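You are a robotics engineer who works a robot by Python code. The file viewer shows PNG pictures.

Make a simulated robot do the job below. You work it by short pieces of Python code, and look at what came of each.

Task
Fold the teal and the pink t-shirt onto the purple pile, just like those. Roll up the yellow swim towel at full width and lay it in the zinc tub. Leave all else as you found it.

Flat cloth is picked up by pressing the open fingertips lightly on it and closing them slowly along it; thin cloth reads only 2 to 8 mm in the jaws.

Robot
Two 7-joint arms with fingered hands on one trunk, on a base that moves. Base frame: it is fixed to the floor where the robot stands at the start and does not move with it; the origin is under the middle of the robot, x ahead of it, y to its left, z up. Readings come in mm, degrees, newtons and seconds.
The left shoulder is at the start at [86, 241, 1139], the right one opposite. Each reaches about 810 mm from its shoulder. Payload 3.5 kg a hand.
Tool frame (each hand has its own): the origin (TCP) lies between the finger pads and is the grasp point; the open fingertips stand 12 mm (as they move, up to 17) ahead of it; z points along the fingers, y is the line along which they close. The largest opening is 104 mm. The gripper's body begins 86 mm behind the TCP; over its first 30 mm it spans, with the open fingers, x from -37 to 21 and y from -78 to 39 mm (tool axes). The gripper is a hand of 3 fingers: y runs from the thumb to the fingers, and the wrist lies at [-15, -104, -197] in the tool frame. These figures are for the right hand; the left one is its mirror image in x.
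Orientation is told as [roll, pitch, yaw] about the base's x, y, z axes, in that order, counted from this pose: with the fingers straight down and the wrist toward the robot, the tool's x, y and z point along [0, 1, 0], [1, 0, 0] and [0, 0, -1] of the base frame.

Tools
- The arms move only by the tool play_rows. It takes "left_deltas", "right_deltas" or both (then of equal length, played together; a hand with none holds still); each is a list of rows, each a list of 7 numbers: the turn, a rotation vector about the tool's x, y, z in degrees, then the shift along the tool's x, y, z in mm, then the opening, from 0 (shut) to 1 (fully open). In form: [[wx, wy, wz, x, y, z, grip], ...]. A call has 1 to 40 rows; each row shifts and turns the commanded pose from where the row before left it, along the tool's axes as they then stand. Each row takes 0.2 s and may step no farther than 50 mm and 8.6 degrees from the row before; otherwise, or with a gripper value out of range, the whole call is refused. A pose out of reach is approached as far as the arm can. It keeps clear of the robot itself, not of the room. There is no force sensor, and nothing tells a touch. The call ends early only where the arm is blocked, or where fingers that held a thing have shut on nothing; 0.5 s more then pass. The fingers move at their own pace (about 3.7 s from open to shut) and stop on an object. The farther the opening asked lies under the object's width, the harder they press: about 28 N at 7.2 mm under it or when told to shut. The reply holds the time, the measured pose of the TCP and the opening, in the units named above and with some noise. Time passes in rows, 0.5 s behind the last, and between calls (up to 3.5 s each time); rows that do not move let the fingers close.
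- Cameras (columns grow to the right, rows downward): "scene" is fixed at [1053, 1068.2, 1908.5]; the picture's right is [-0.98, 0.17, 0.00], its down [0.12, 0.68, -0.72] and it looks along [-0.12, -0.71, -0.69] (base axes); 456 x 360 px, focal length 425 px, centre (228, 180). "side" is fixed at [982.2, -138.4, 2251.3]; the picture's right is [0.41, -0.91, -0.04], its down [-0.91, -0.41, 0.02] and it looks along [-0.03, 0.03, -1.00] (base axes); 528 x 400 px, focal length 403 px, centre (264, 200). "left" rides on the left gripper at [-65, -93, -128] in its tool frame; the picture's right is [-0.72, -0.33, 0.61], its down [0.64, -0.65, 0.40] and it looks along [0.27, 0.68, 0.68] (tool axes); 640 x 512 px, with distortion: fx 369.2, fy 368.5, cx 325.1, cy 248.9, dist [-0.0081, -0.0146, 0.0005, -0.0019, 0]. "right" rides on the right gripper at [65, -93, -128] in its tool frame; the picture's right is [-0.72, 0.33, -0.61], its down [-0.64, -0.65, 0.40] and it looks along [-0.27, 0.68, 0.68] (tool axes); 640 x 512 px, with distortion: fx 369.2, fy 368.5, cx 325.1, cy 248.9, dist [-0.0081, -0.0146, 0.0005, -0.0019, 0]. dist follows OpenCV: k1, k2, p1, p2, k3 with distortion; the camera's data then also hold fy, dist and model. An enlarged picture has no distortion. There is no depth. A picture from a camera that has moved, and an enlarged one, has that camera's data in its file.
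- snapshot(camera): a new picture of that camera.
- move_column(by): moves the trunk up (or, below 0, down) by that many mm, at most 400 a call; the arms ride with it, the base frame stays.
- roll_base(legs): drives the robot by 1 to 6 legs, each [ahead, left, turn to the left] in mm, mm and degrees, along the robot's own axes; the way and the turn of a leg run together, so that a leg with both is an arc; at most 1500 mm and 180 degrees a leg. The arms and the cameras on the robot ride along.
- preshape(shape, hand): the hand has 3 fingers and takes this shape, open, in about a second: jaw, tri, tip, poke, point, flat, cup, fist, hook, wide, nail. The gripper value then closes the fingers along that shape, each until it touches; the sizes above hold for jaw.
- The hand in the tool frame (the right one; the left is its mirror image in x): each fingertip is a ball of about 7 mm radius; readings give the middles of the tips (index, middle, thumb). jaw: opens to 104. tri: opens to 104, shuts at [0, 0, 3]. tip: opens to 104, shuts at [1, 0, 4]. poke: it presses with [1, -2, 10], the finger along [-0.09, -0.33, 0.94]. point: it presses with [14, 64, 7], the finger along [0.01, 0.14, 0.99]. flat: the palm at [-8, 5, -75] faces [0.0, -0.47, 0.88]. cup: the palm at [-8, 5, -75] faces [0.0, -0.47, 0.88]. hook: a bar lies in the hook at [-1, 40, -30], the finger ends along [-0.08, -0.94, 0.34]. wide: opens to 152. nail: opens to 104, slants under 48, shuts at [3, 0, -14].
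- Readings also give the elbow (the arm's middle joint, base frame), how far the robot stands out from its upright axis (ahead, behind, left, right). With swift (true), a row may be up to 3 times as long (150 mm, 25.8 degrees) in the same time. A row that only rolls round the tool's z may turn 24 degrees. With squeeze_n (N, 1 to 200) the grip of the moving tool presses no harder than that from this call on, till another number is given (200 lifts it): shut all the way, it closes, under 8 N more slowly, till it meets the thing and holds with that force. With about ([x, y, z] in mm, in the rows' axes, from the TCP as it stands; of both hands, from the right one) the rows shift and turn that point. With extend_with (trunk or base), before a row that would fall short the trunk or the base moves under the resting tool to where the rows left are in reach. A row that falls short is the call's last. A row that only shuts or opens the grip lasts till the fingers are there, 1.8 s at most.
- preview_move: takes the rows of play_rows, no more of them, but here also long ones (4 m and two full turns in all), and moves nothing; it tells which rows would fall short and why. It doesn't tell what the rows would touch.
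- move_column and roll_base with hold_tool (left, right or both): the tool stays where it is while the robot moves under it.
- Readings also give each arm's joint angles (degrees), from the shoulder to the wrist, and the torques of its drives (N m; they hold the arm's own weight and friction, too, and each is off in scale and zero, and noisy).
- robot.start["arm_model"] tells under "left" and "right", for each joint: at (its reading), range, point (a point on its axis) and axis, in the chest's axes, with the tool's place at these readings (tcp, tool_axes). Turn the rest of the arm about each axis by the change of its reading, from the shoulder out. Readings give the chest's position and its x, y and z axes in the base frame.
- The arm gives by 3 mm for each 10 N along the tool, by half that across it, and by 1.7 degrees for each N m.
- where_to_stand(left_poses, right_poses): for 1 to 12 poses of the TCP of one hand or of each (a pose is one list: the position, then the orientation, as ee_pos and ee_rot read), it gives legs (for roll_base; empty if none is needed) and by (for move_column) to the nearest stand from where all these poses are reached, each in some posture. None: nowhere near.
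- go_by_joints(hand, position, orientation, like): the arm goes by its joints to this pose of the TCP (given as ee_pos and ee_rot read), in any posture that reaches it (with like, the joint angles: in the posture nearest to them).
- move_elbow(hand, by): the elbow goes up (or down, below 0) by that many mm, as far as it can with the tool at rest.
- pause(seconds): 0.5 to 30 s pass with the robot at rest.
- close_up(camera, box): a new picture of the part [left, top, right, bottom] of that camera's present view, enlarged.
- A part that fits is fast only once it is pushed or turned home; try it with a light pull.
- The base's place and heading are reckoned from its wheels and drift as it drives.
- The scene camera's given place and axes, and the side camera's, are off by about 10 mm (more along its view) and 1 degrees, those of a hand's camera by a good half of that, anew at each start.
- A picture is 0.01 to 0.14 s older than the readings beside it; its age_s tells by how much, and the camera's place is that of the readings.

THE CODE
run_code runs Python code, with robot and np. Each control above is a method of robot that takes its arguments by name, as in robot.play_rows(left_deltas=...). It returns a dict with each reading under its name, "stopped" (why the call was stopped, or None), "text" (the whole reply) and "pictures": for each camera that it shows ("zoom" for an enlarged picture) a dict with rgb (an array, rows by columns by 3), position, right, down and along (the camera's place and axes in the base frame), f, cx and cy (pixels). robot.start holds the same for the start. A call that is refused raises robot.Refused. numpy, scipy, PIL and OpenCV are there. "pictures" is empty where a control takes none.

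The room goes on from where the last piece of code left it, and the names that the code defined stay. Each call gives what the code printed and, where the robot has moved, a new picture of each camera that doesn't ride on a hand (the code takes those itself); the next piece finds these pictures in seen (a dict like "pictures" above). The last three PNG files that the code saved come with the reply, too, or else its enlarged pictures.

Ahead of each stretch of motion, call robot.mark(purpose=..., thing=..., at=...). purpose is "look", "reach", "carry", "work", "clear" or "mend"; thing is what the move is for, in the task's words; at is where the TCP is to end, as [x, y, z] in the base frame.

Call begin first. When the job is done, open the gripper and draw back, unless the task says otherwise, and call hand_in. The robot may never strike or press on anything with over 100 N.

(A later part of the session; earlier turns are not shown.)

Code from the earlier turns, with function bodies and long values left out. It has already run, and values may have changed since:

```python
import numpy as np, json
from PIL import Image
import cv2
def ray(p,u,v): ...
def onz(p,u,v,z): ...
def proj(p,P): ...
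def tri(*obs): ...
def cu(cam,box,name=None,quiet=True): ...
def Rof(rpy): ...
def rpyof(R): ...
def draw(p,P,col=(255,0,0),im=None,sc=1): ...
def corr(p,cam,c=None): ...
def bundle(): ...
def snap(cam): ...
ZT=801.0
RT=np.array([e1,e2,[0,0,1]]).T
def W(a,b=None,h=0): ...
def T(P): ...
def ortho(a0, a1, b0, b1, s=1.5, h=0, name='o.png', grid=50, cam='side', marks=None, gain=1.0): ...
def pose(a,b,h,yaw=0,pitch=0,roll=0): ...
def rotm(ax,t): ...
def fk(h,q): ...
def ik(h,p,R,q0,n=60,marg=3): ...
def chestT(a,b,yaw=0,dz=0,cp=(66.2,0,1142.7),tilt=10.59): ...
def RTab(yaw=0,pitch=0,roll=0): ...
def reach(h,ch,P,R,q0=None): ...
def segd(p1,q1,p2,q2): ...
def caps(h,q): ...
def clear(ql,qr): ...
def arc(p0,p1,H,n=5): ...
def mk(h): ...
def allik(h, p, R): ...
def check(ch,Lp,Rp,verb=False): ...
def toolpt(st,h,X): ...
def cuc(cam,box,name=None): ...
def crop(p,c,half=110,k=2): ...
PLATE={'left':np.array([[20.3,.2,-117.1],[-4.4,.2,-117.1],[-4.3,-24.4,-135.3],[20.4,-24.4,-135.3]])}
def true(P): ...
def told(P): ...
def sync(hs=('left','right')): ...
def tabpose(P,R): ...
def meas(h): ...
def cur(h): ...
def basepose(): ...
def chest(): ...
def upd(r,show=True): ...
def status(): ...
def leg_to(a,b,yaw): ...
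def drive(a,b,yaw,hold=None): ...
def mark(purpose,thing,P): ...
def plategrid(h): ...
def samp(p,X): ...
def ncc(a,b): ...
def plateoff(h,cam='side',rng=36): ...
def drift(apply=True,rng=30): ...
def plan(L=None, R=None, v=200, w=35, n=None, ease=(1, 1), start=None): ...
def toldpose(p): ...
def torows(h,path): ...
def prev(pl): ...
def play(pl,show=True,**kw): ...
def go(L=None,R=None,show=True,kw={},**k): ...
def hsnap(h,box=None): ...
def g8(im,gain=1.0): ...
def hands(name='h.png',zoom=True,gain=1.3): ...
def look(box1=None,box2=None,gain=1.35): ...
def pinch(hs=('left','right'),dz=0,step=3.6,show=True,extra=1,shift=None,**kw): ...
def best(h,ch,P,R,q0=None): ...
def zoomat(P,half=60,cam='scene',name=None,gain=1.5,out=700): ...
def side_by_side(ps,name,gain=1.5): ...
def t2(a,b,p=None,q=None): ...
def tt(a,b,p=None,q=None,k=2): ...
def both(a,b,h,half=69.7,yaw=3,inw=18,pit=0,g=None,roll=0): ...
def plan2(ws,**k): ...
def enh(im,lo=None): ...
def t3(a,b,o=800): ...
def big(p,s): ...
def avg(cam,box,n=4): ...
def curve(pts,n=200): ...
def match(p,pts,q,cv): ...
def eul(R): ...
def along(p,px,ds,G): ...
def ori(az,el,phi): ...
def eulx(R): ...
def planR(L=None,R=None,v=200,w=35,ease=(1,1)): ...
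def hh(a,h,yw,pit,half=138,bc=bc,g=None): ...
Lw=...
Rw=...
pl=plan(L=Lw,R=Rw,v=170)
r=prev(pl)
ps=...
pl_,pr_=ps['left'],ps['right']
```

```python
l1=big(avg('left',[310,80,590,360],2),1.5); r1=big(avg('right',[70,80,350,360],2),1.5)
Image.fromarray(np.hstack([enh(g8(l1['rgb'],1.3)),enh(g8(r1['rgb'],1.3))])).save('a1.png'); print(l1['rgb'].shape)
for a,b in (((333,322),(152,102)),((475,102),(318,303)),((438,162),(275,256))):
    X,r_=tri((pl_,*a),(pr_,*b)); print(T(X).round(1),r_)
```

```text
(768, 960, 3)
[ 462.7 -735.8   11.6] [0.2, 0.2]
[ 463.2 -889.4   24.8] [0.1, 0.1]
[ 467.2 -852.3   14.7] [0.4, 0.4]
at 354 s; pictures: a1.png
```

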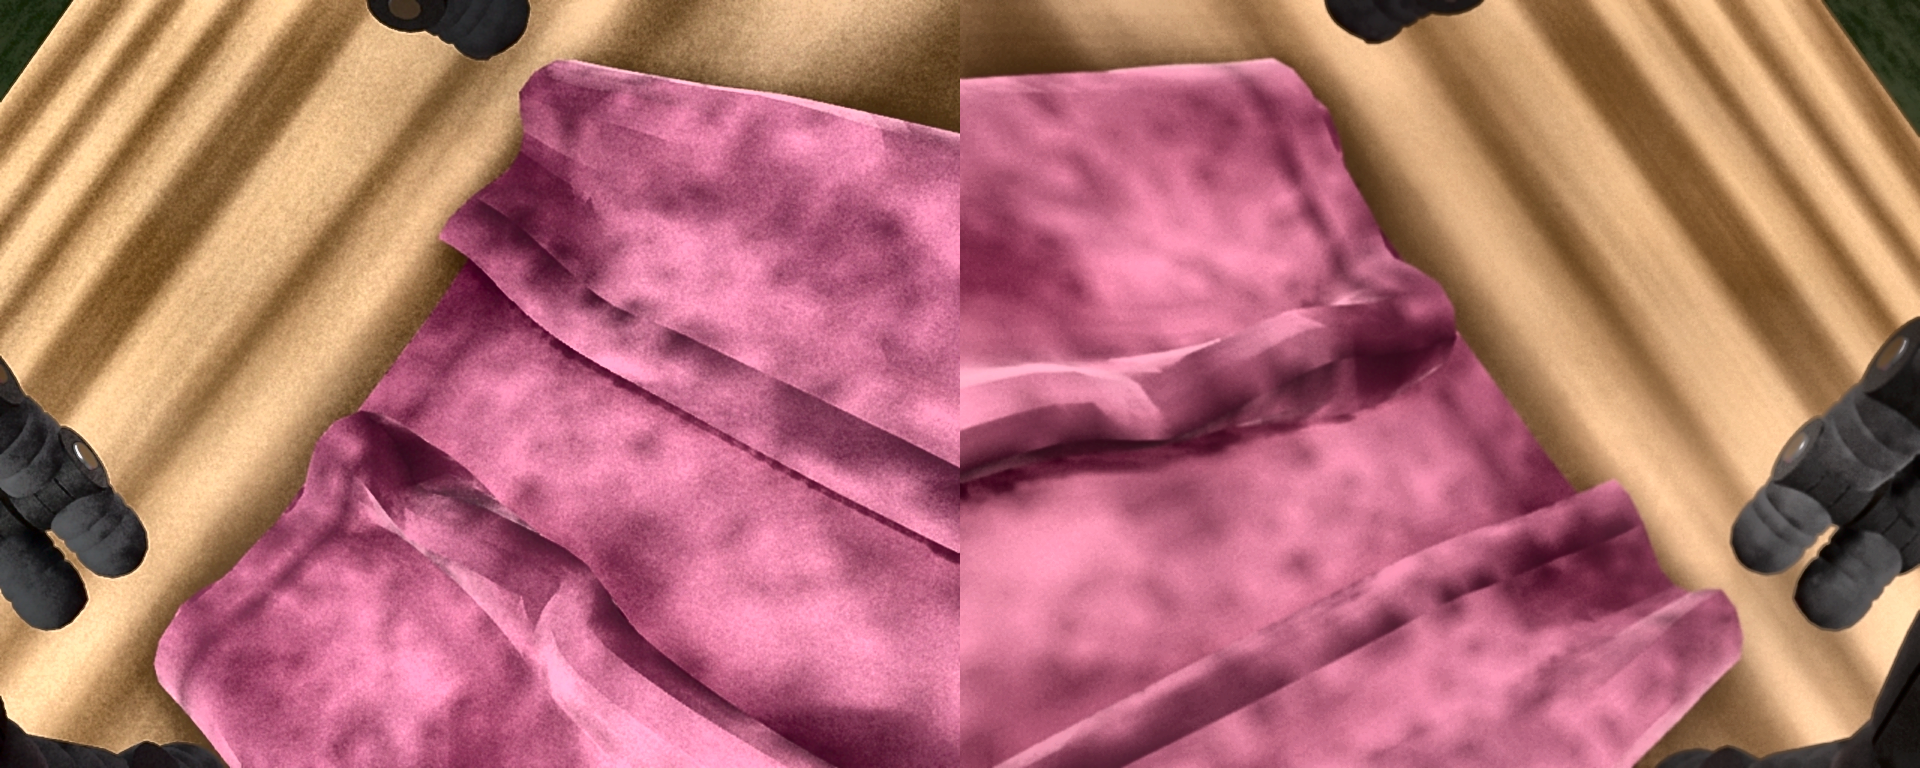

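```python
pl=plan(L=[[448,-747,35,-17,1,0,.34],[450,-749,11.5,-17,2,0,.34]],R=[[450,-884,35,17,1,0,.34],[452,-882,11,17,2,0,.34]],v=90); r=prev(pl)
if 'every row' in r['text']:
    mark('reach','pink t-shirt hem',[450,-749,11.5]); play(pl,False,squeeze_n=9)
    pinch(shift={'left':[-6,2,0],'right':[-6,-2,0]},extra=1,squeeze_n=9)
    ps=hands('h.png',zoom=True)
```

```text
rows 6 every row is in reach
left fingertips at the last pose, as now bent (base frame): [[1046.0, -79.0, 807.0], [1044.0, -62.0, 807.0], [995.0, -81.0, 810.0]]
right fingertips at the last pose, as now bent (base frame): [[1095.0, -173.0, 808.0], [1107.0, -186.0, 808.0], [1063.0, -213.0, 811.0]]
left [ 443.6 -748.7   12.2  -17.     1.9   -0. ] dev [-0.4 -1.7  0.7] w 8.5 tipz [3.7, 3.3, 0.8] q [81, 4, -75, 41, 54, -52, 24]
right [ 445.6 -884.9   12.7   17.1    1.9   -0.3] dev [-0.4 -0.9  1.7] w 10.6 tipz [3.3, 1.4, 1.2] q [82, 8, -77, 42, 58, -50, 21]
t 359.1 base [-259.3 -797.8   -0.5] chest z 1146.9
at 359 s; pictures: scene, side, h.png
```

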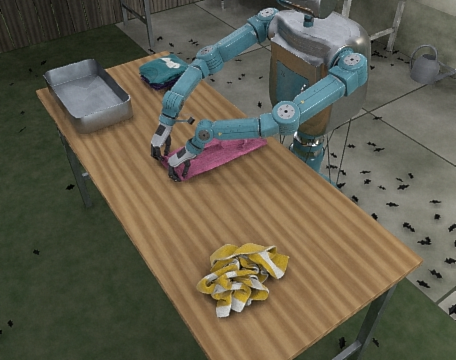

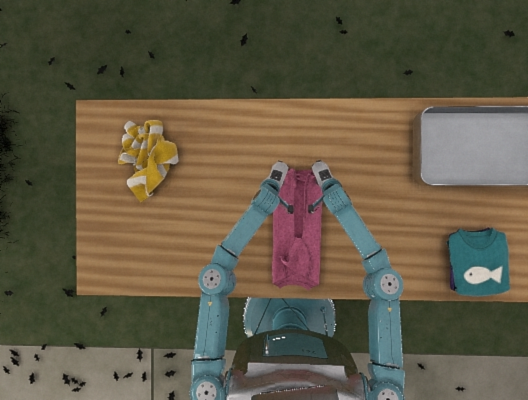

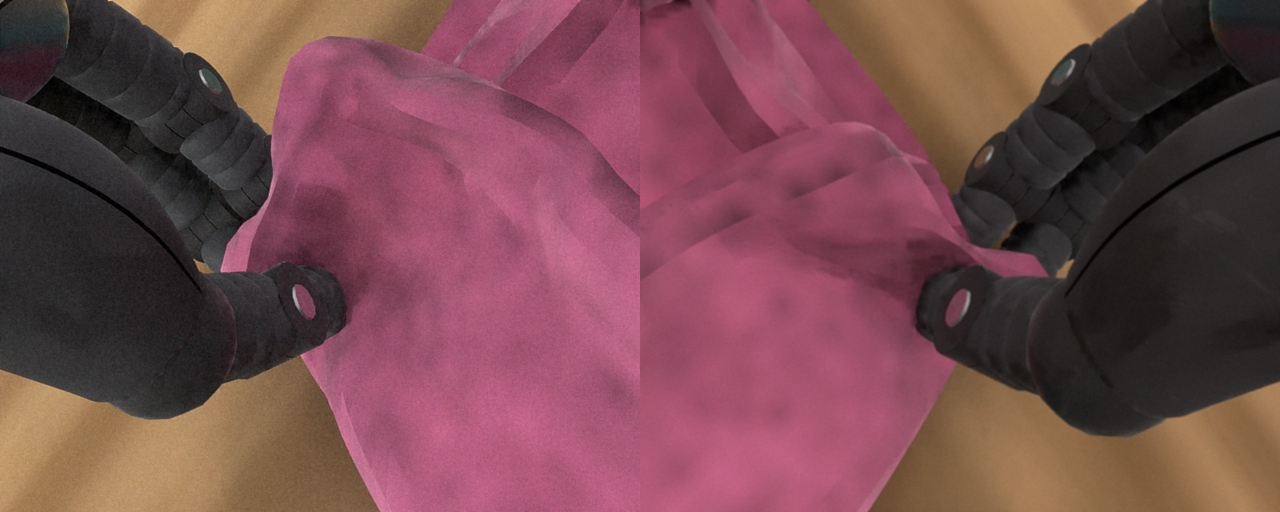

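```python
def B(a,b,h,pit=0,g=None,half=68.5,inw=17,yaw=0): return both(a,b,h,half=half,yaw=yaw,inw=inw,pit=pit,g=g)
pl=plan2([B(422,-815,78,-3),B(376,-814,140,-8),B(325,-813,174,-12)],v=170); r=prev(pl)
if 'every row' in r['text']:
    mark('work','pink t-shirt: fold in half',[215,-744,174]); play(pl,False,squeeze_n=9)
    drive(-369,-798,-.5); drift(rng=25)
    raw=ortho(-30,420,-1050,-600,s=1.5,h=8,name='o.png',gain=1.3)
    ps=look(None,[170,70,310,180])
```

```text
rows 9 every row is in reach
left fingertips at the last pose, as now bent (base frame): [[918.0, -132.0, 974.0], [915.0, -114.0, 974.0], [900.0, -129.0, 972.0]]
right fingertips at the last pose, as now bent (base frame): [[970.0, -240.0, 975.0], [981.0, -252.0, 976.0], [960.0, -254.0, 974.0]]
left [ 211.7 -743.8  173.6  -16.7  -12.     0.1] dev [0. 0. 0.] w 6.3 tipz [3.6, 3.7, 2.5] q [87, 30, -74, 108, 40, -76, 59]
right [ 212.  -880.8  175.8   17.   -11.9   -0.1] dev [0. 0. 0.] w 10.4 tipz [3.3, 3.1, 1.2] q [89, 35, -75, 109, 43, -73, 58]
t 363.4 base [-371.7 -794.1   -0.5] chest z 1146.6
left offset (a,b) [1.9 0.7] ncc 0.84
right offset (a,b) [ 1.6 -0.9] ncc 0.97
turn -0.06 base [-370.  -793.7   -0.6]
at 364 s; pictures: scene, side, o.png, a2.png
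```

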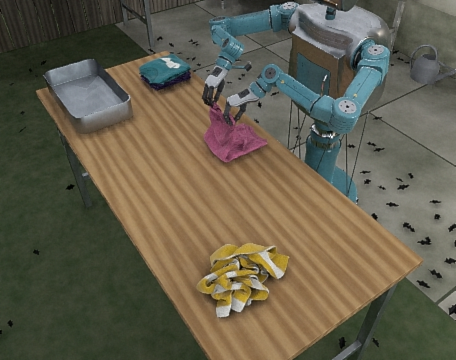

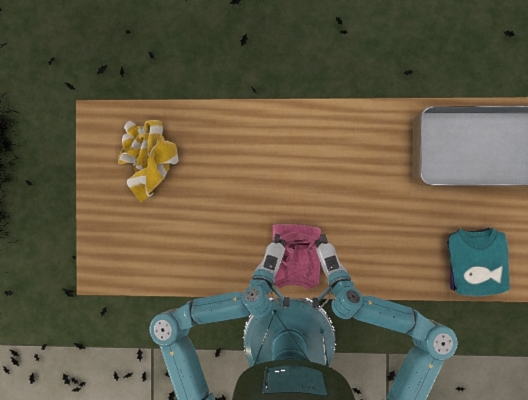

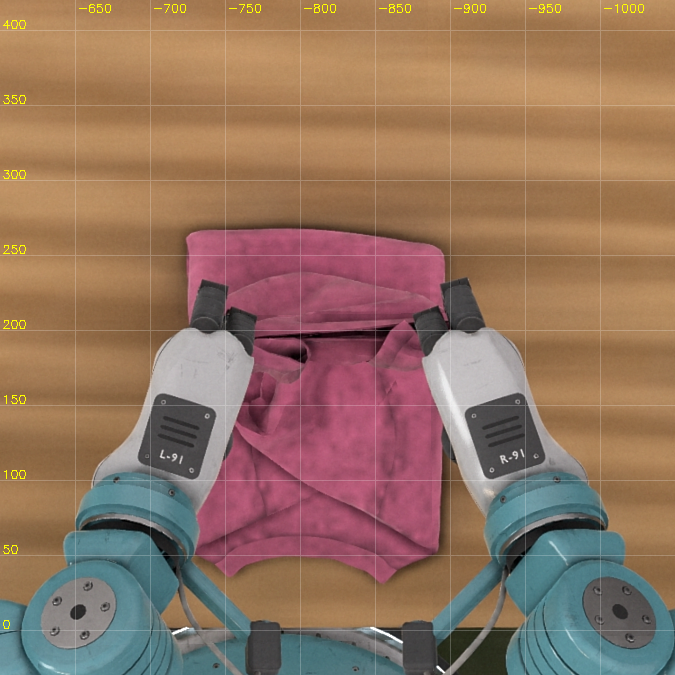

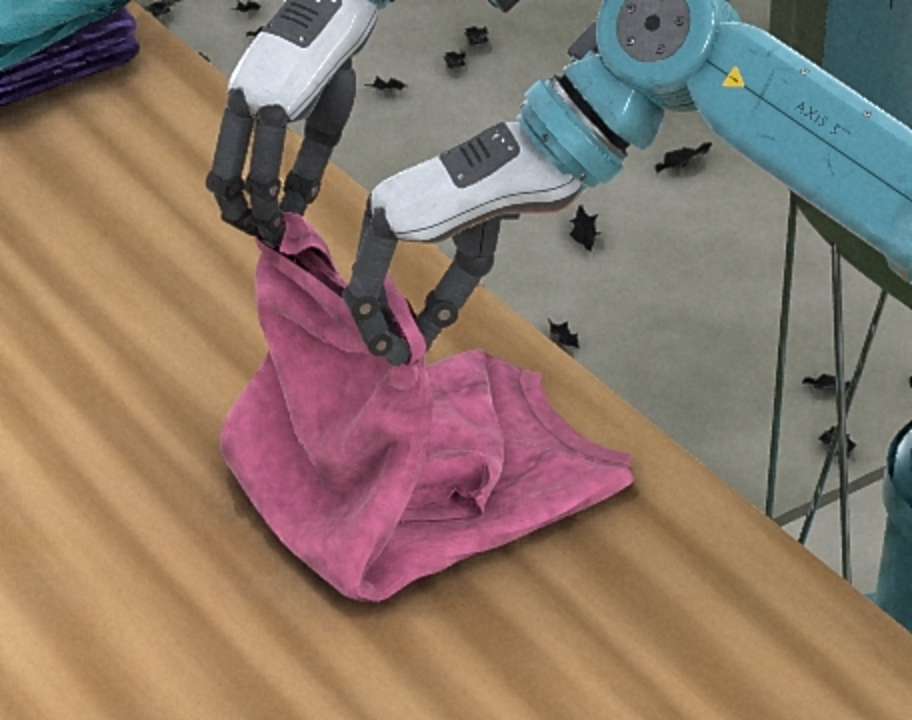

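```python
pl=plan2([B(152,-811,148,-16,half=70),B(102,-810,96,-20,half=70.5),B(77,-810,38,-22,half=70.5)],v=150); r=prev(pl)
if 'every row' in r['text']:
    mark('work','pink t-shirt: fold in half',[77,-740,38]); play(pl,squeeze_n=9)
    raw=ortho(-30,320,-1000,-620,s=2,h=15,name='o.png',gain=1.3)
    ps=look(None,[185,95,295,182]); ps=hands('h.png',zoom=False)
```

```text
rows 9 every row is in reach
left fingertips at the last pose, as now bent (base frame): [[691.0, -236.0, 840.0], [689.0, -219.0, 839.0], [675.0, -233.0, 835.0]]
right fingertips at the last pose, as now bent (base frame): [[746.0, -348.0, 839.0], [757.0, -359.0, 839.0], [737.0, -362.0, 835.0]]
left [  77.9 -739.2   38.9  -17.2  -21.7    0. ] dev [0.9 0.3 0.9] w 6.3 tipz [2.8, 3.7, 2.5] q [64, 38, -91, 133, -5, -81, 82]
right [  77.4 -880.9   37.7   17.   -22.    -0.2] dev [ 0.4 -0.4 -0.3] w 10.4 tipz [3.3, 3.1, 0.8] q [63, 43, -91, 134, -6, -77, 81]
t 366.8 base [-370.5 -793.7   -0.6] chest z 1146.4
at 367 s; pictures: scene, side, o.png, a2.png, h.png
```

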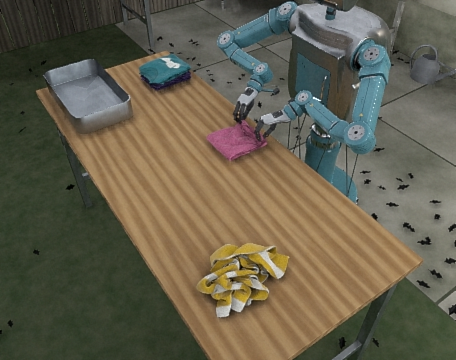

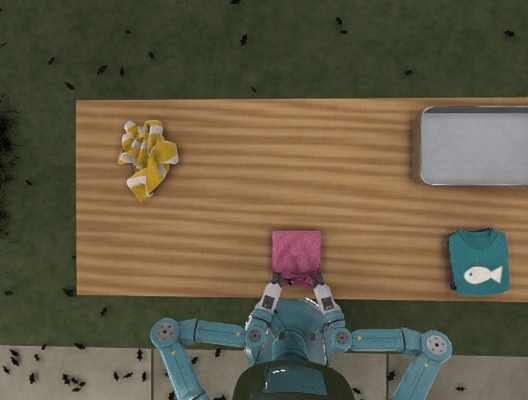

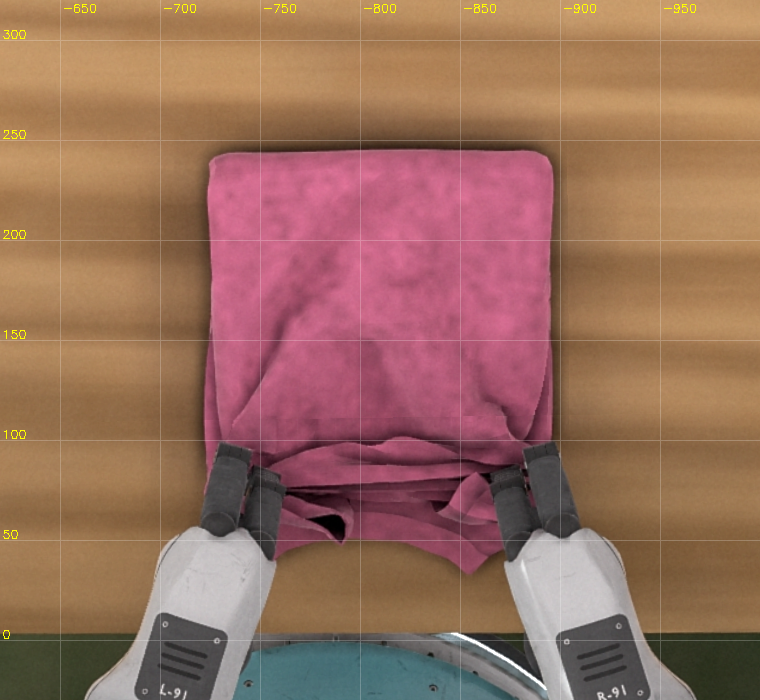

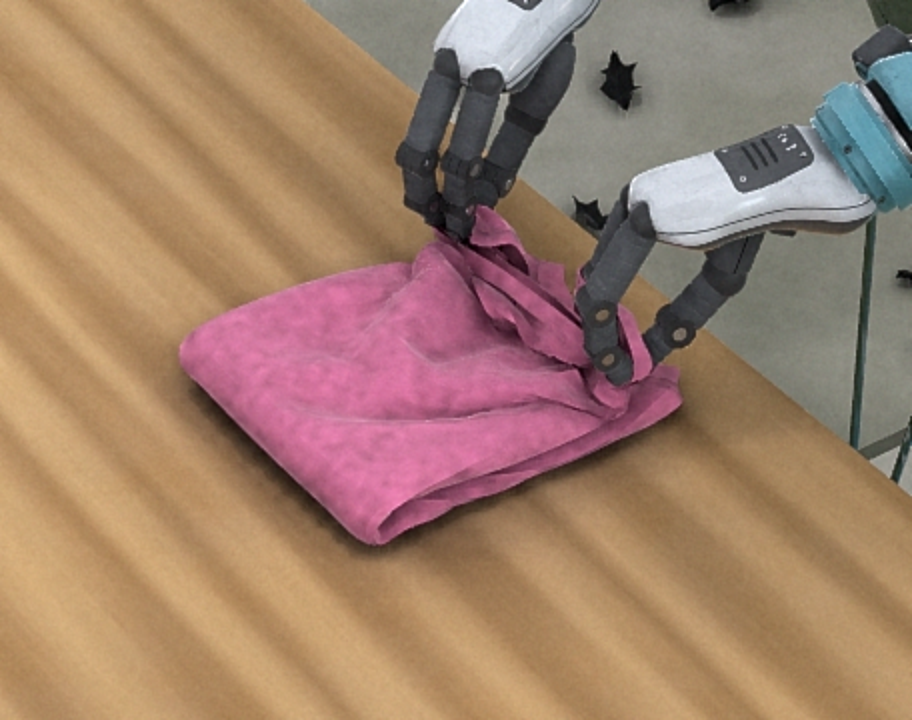

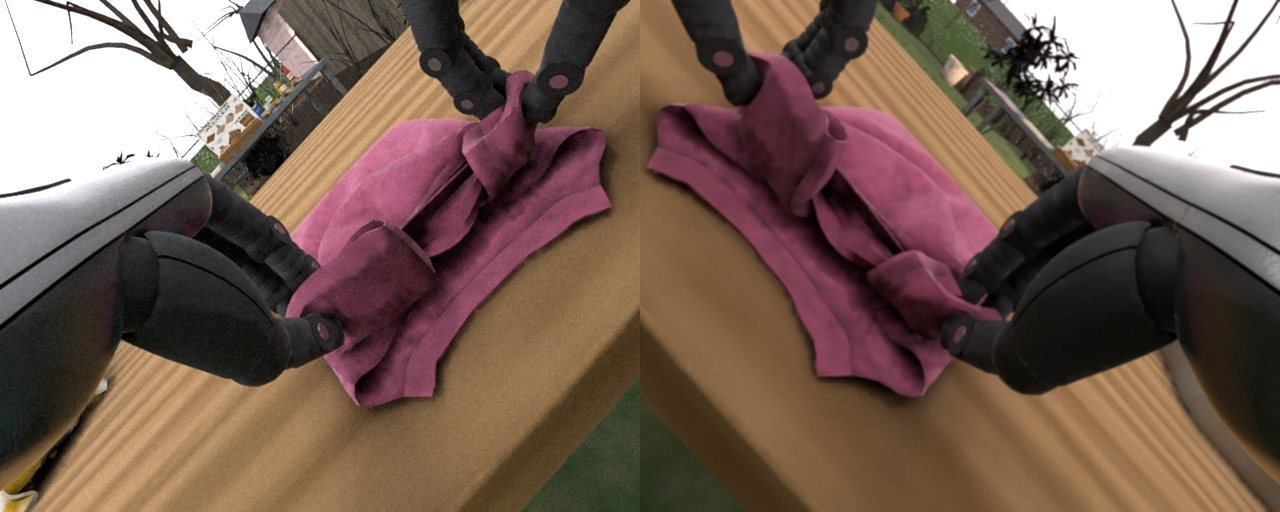

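```python
ws=[B(71,-810,33,-22,0,half=71),B(60,-810,32,-15,.2,half=72),B(42,-810,28,-8,.24,half=72),B(22,-810,28,-4,.24,half=72),B(35,-810,70,-4,.28,half=71),B(140,-810,85,-3,.32,half=69),B(222,-810,70,0,.34,half=67)]
L,R=zip(*ws); print(check(chest(),[np.array(x[:6],float) for x in L],[np.array(x[:6],float) for x in R]))
pl=plan2(ws,v=150); r=prev(pl)
if 'every row' in r['text']:
    mark('work','pink t-shirt: smooth the hem',[222,-743,70]); play(pl,squeeze_n=9)
    raw=ortho(-30,320,-1000,-620,s=2,h=15,name='o.png',gain=1.3)
    ps=look(None,[185,95,295,182]); ps=hands('h.png',zoom=False)
```

```text
(0, 21, 14, 93, 139)
rows 16 every row is in reach
left fingertips at the last pose, as now bent (base frame): [[823.0, -175.0, 868.0], [820.0, -158.0, 867.0], [806.0, -172.0, 869.0]]
right fingertips at the last pose, as now bent (base frame): [[875.0, -281.0, 868.0], [886.0, -293.0, 868.0], [866.0, -295.0, 870.0]]
left [ 223.3 -743.    70.4  -17.2    0.    -0.2] dev [1.3 0.  0.4] w 34.9 tipz [3.6, 3.7, 2.8] q [79, 25, -75, 93, 43, -72, 51]
right [ 223.  -877.5   70.1   16.9   -0.1   -0.1] dev [ 1.  -0.5  0.1] w 35.8 tipz [3.9, 3.6, 2.3] q [81, 28, -77, 94, 46, -69, 50]
t 370.5 base [-370.5 -793.8   -0.6] chest z 1145.9
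at 371 s; pictures: scene, side, o.png, a2.png, h.png
```

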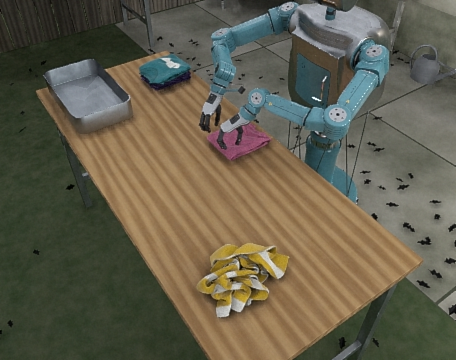

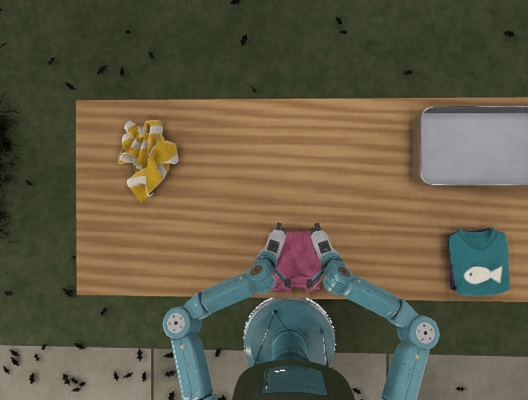

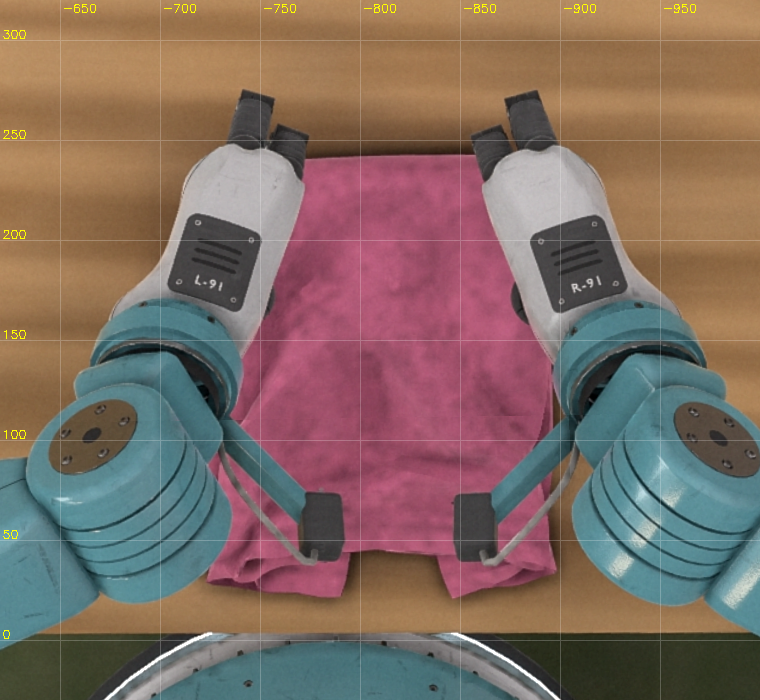

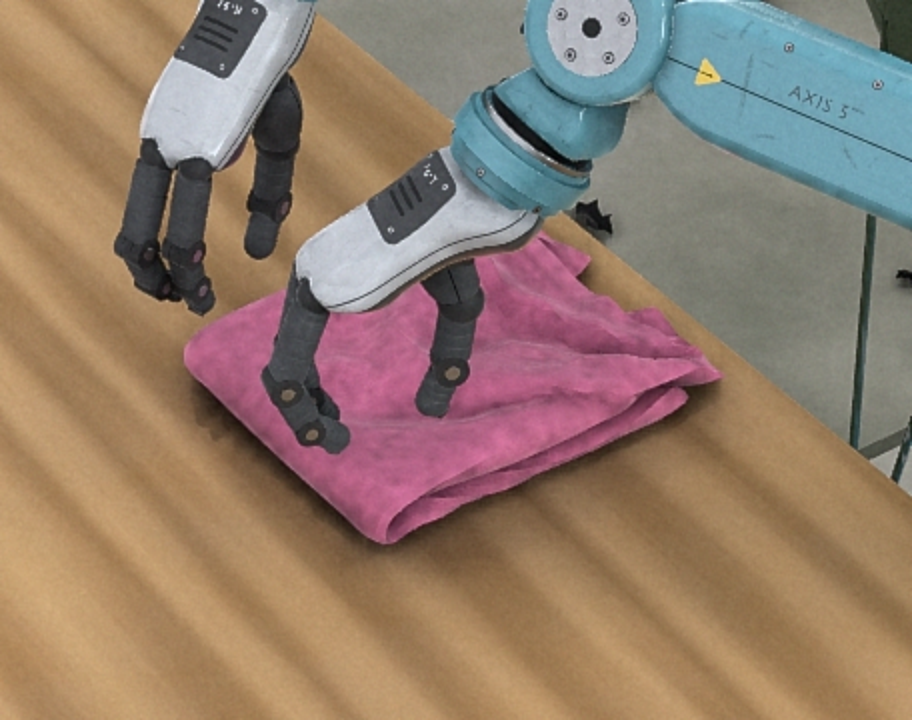

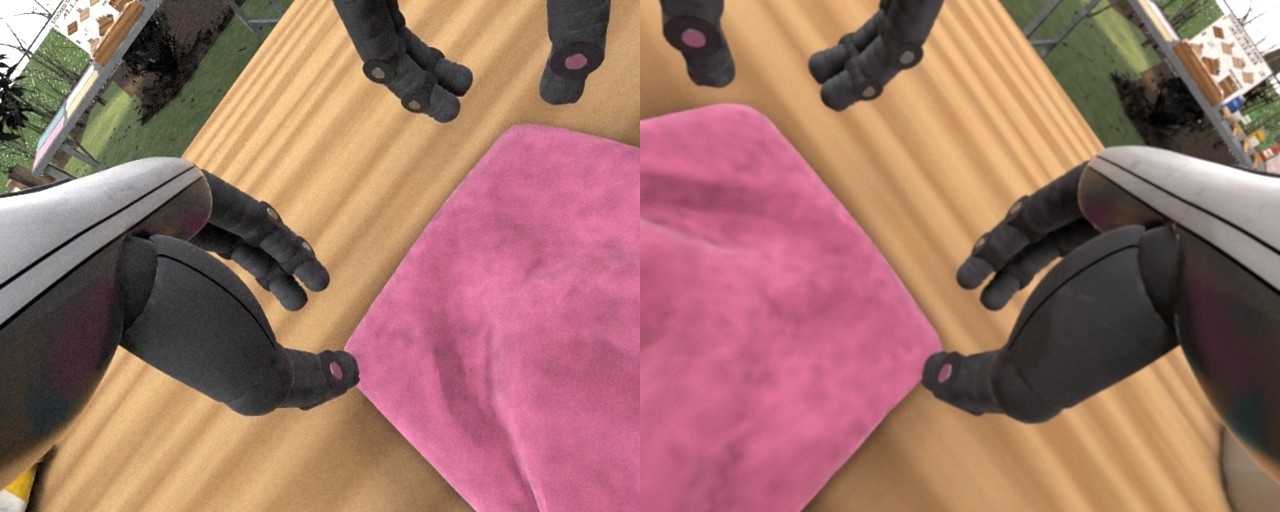

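```python
raw=ortho(0,320,-1580,-1280,s=2.4,h=60,name='o.png',gain=1.5)
z2=big(avg('scene',[128,42,204,102],3),2); Image.fromarray(g8(z2['rgb'],1.6)).save('a2.png')
```

```text
at 371 s; pictures: o.png, a2.png
```

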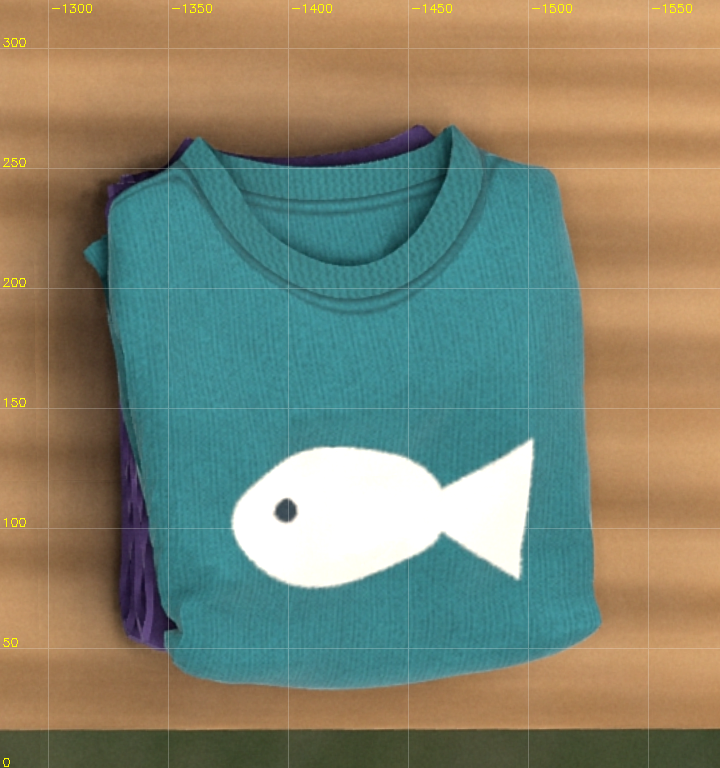

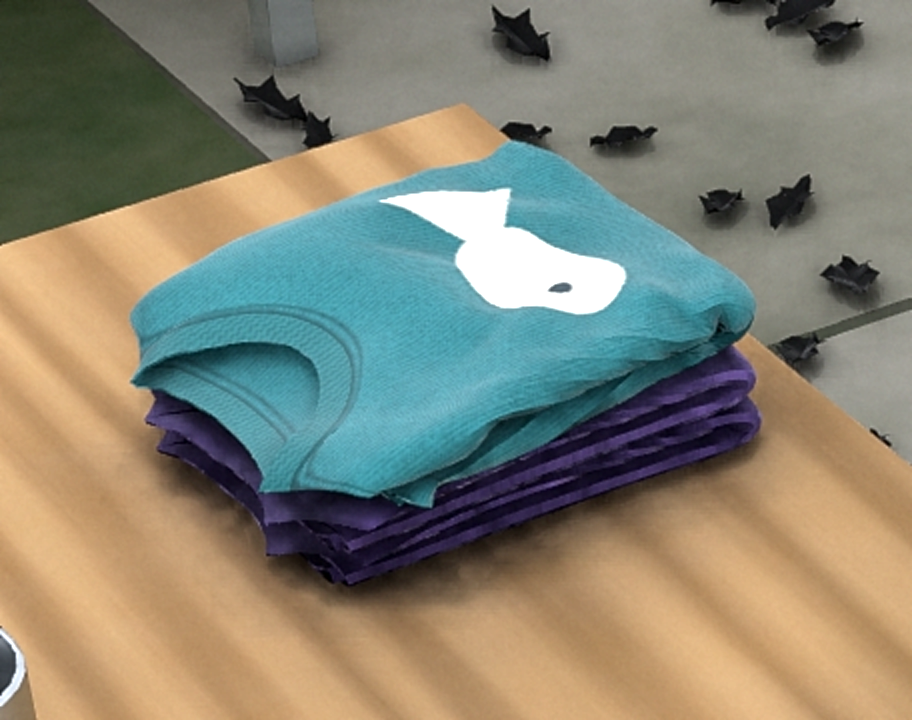

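```python
pl=plan2([B(227,-810,40,0,.35,half=66.5),B(227,-810,14,0,.35,half=66.5)],v=90); r=prev(pl)
if 'every row' in r['text']:
    mark('reach','pink t-shirt fold edge',[227,-743,14]); play(pl,False,squeeze_n=10)
    pinch(shift={'left':[-6,1,0],'right':[-6,-1,0]},extra=1,squeeze_n=10)
    ps=look(None,[185,95,295,182]); ps=hands('h.png',zoom=True)
```

```text
rows 6 every row is in reach
left fingertips at the last pose, as now bent (base frame): [[842.0, -171.0, 811.0], [840.0, -154.0, 811.0], [792.0, -172.0, 812.0]]
right fingertips at the last pose, as now bent (base frame): [[890.0, -267.0, 811.0], [901.0, -279.0, 811.0], [857.0, -306.0, 812.0]]
left [ 222.7 -743.5   16.7  -17.3   -0.2   -0.3] dev [ 1.7 -1.   2.7] w 14.1 tipz [3.7, 2.7, 1.2] q [75, 24, -78, 89, 38, -65, 52]
right [ 222.6 -877.8   15.3   16.9   -0.2   -0.1] dev [ 1.6 -0.3  1.3] w 13.2 tipz [4.6, 3.0, 0.7] q [76, 27, -80, 90, 40, -63, 51]
t 375.3 base [-370.5 -793.7   -0.6] chest z 1146.3
at 375 s; pictures: scene, side, a2.png, h.png
```

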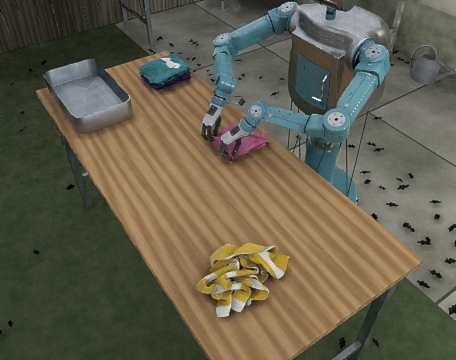

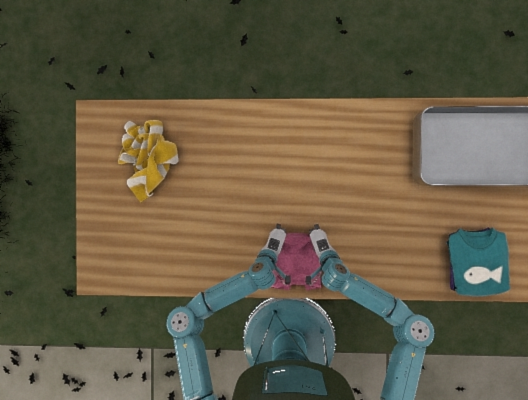

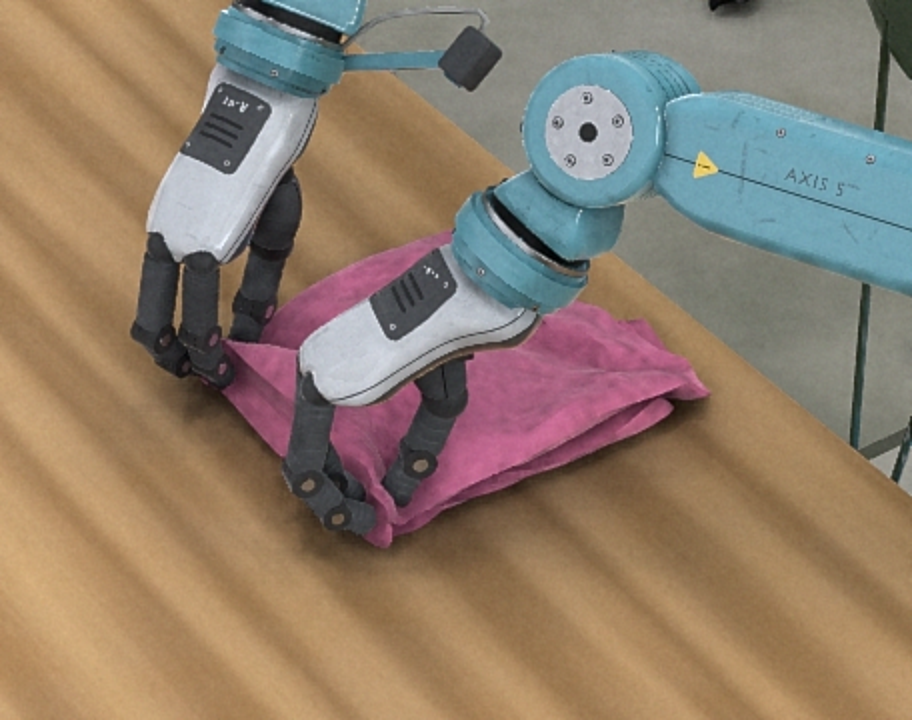

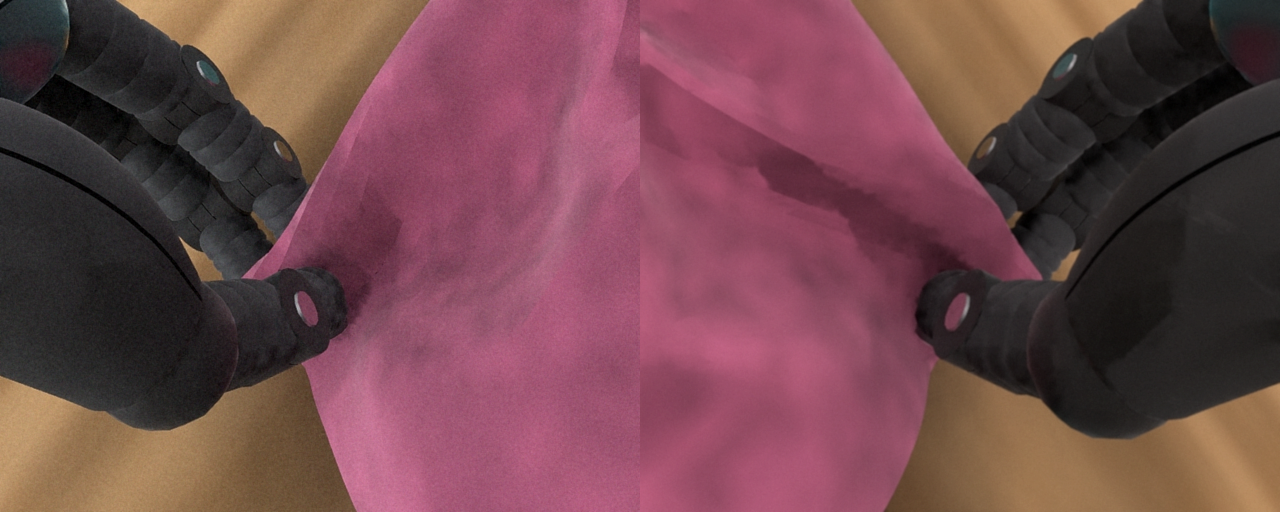

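```python
pl=plan2([B(210,-810,90,-5,half=67),B(200,-806,200,-16,half=67.5),B(235,-798,318,-30,half=68)],v=170); r=prev(pl)
if 'every row' in r['text']:
    mark('carry','pink t-shirt',[235,-730,318]); play(pl,squeeze_n=10)
    ps=look([245,205,345,281],[185,35,305,130])
```

```text
rows 12 every row is in reach
left fingertips at the last pose, as now bent (base frame): [[831.0, -157.0, 1123.0], [828.0, -140.0, 1123.0], [812.0, -155.0, 1114.0]]
right fingertips at the last pose, as now bent (base frame): [[883.0, -262.0, 1121.0], [894.0, -275.0, 1122.0], [873.0, -279.0, 1114.0]]
left [ 236.6 -730.2  318.6  -17.1  -30.    -0.2] dev [ 1.6 -0.2  0.6] w 11.2 tipz [3.1, 3.0, 0.9] q [93, 33, -63, 112, 37, -76, 56]
right [ 235.8 -866.1  317.9   16.9  -30.2   -0.1] dev [ 0.8 -0.1 -0.1] w 10.2 tipz [3.3, 2.7, 2.0] q [96, 33, -66, 112, 37, -74, 58]
t 378.1 base [-370.5 -793.8   -0.6] chest z 1146.1
at 379 s; pictures: scene, side, a1.png, a2.png
```

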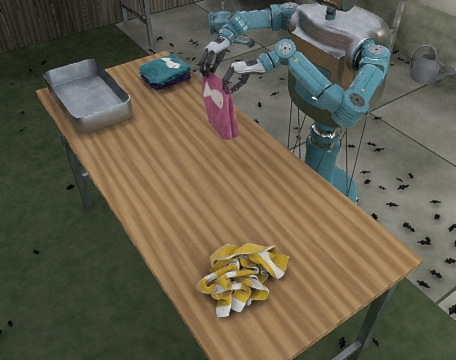

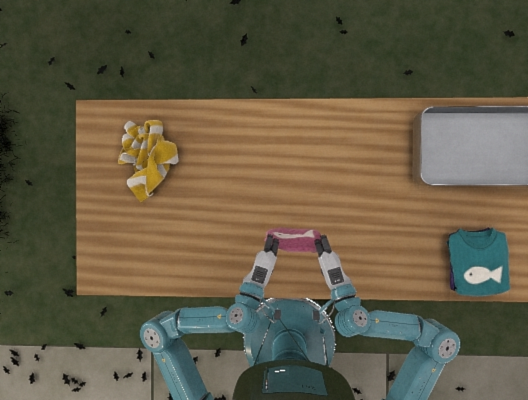

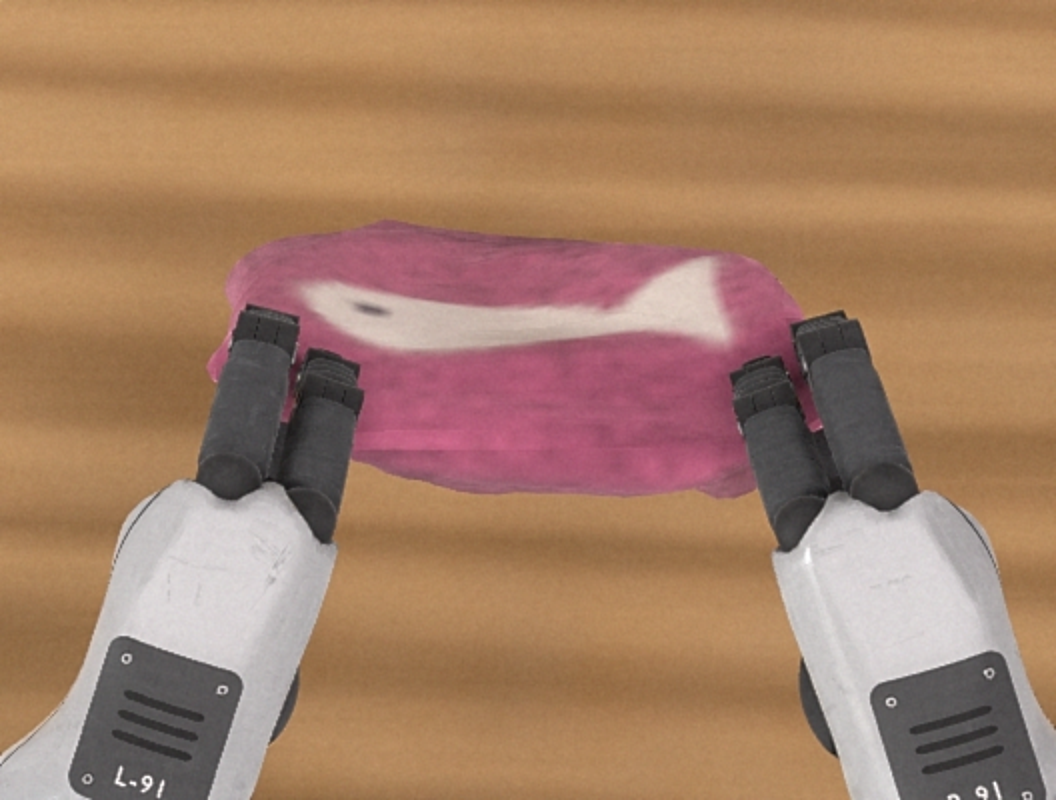

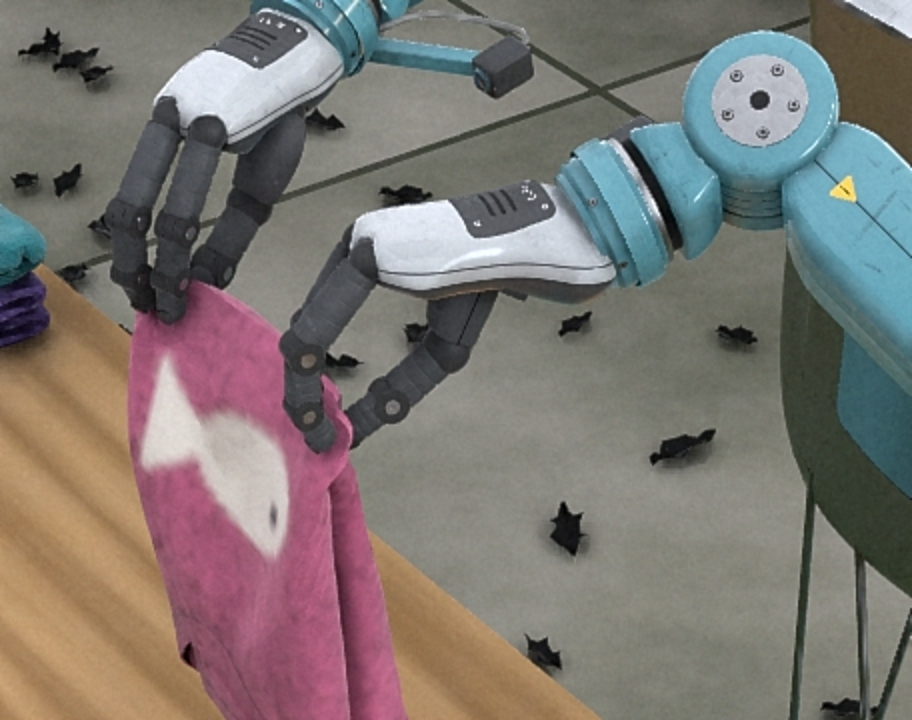

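```python
z2=big(avg('scene',[190,95,266,155],2),2); im=enh(g8(z2['rgb'],1.3)).copy()
for h in range(60,180,20):
    for a in (215,245):
        u,v=proj(z2,W(a,-718,h))[0]; cv2.circle(im,(int(u),int(v)),3,(255,255,0),-1); cv2.putText(im,f'{a},{h}',(int(u)+4,int(v)),0,.4,(255,255,0),1)
Image.fromarray(im).save('a1.png')
```

```text
at 379 s; pictures: a1.png
```

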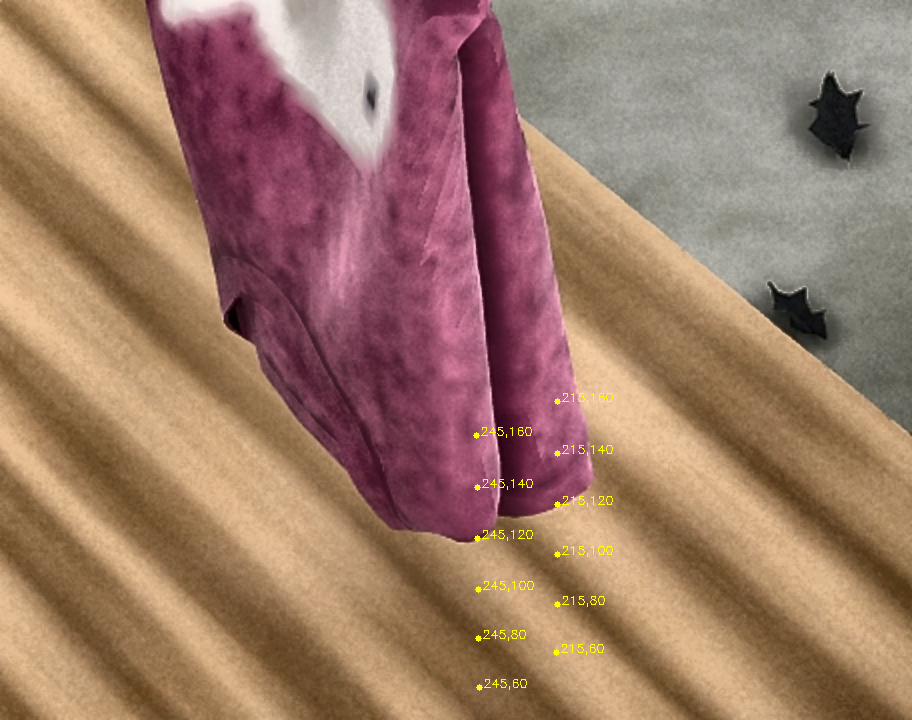

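```python
mark('carry','pink t-shirt',[193,-1356,318])
drive(-412,-1452,3)
try:
    for h in PLATE:
        c,d,q=plateoff(h,rng=30); print(h,(d@RT)[:2],q)
except Exception as ex: print('err',ex)
ps=hands('h.png',zoom=False)
ps2=look([420,190,528,300],[110,0,230,100])
```

```text
left [  188.4 -1346.8   318.3   -13.    -30.     -0.2] dev [0. 0. 0.] w 11.2 tipz [3.1, 3.0, 0.9] q [93, 33, -63, 112, 37, -76, 56]
right [  197.5 -1482.3   317.5    21.    -30.1    -0.1] dev [0. 0. 0.] w 10.2 tipz [3.3, 2.7, 2.0] q [96, 33, -66, 112, 37, -74, 58]
t 383.2 base [ -410.8 -1457.4     3.4] chest z 1146.2
left [1.7 1.9] 0.79384977
right [-42.3 -16.1] 0.0
at 386 s; pictures: scene, side, h.png, a1.png, a2.png
```

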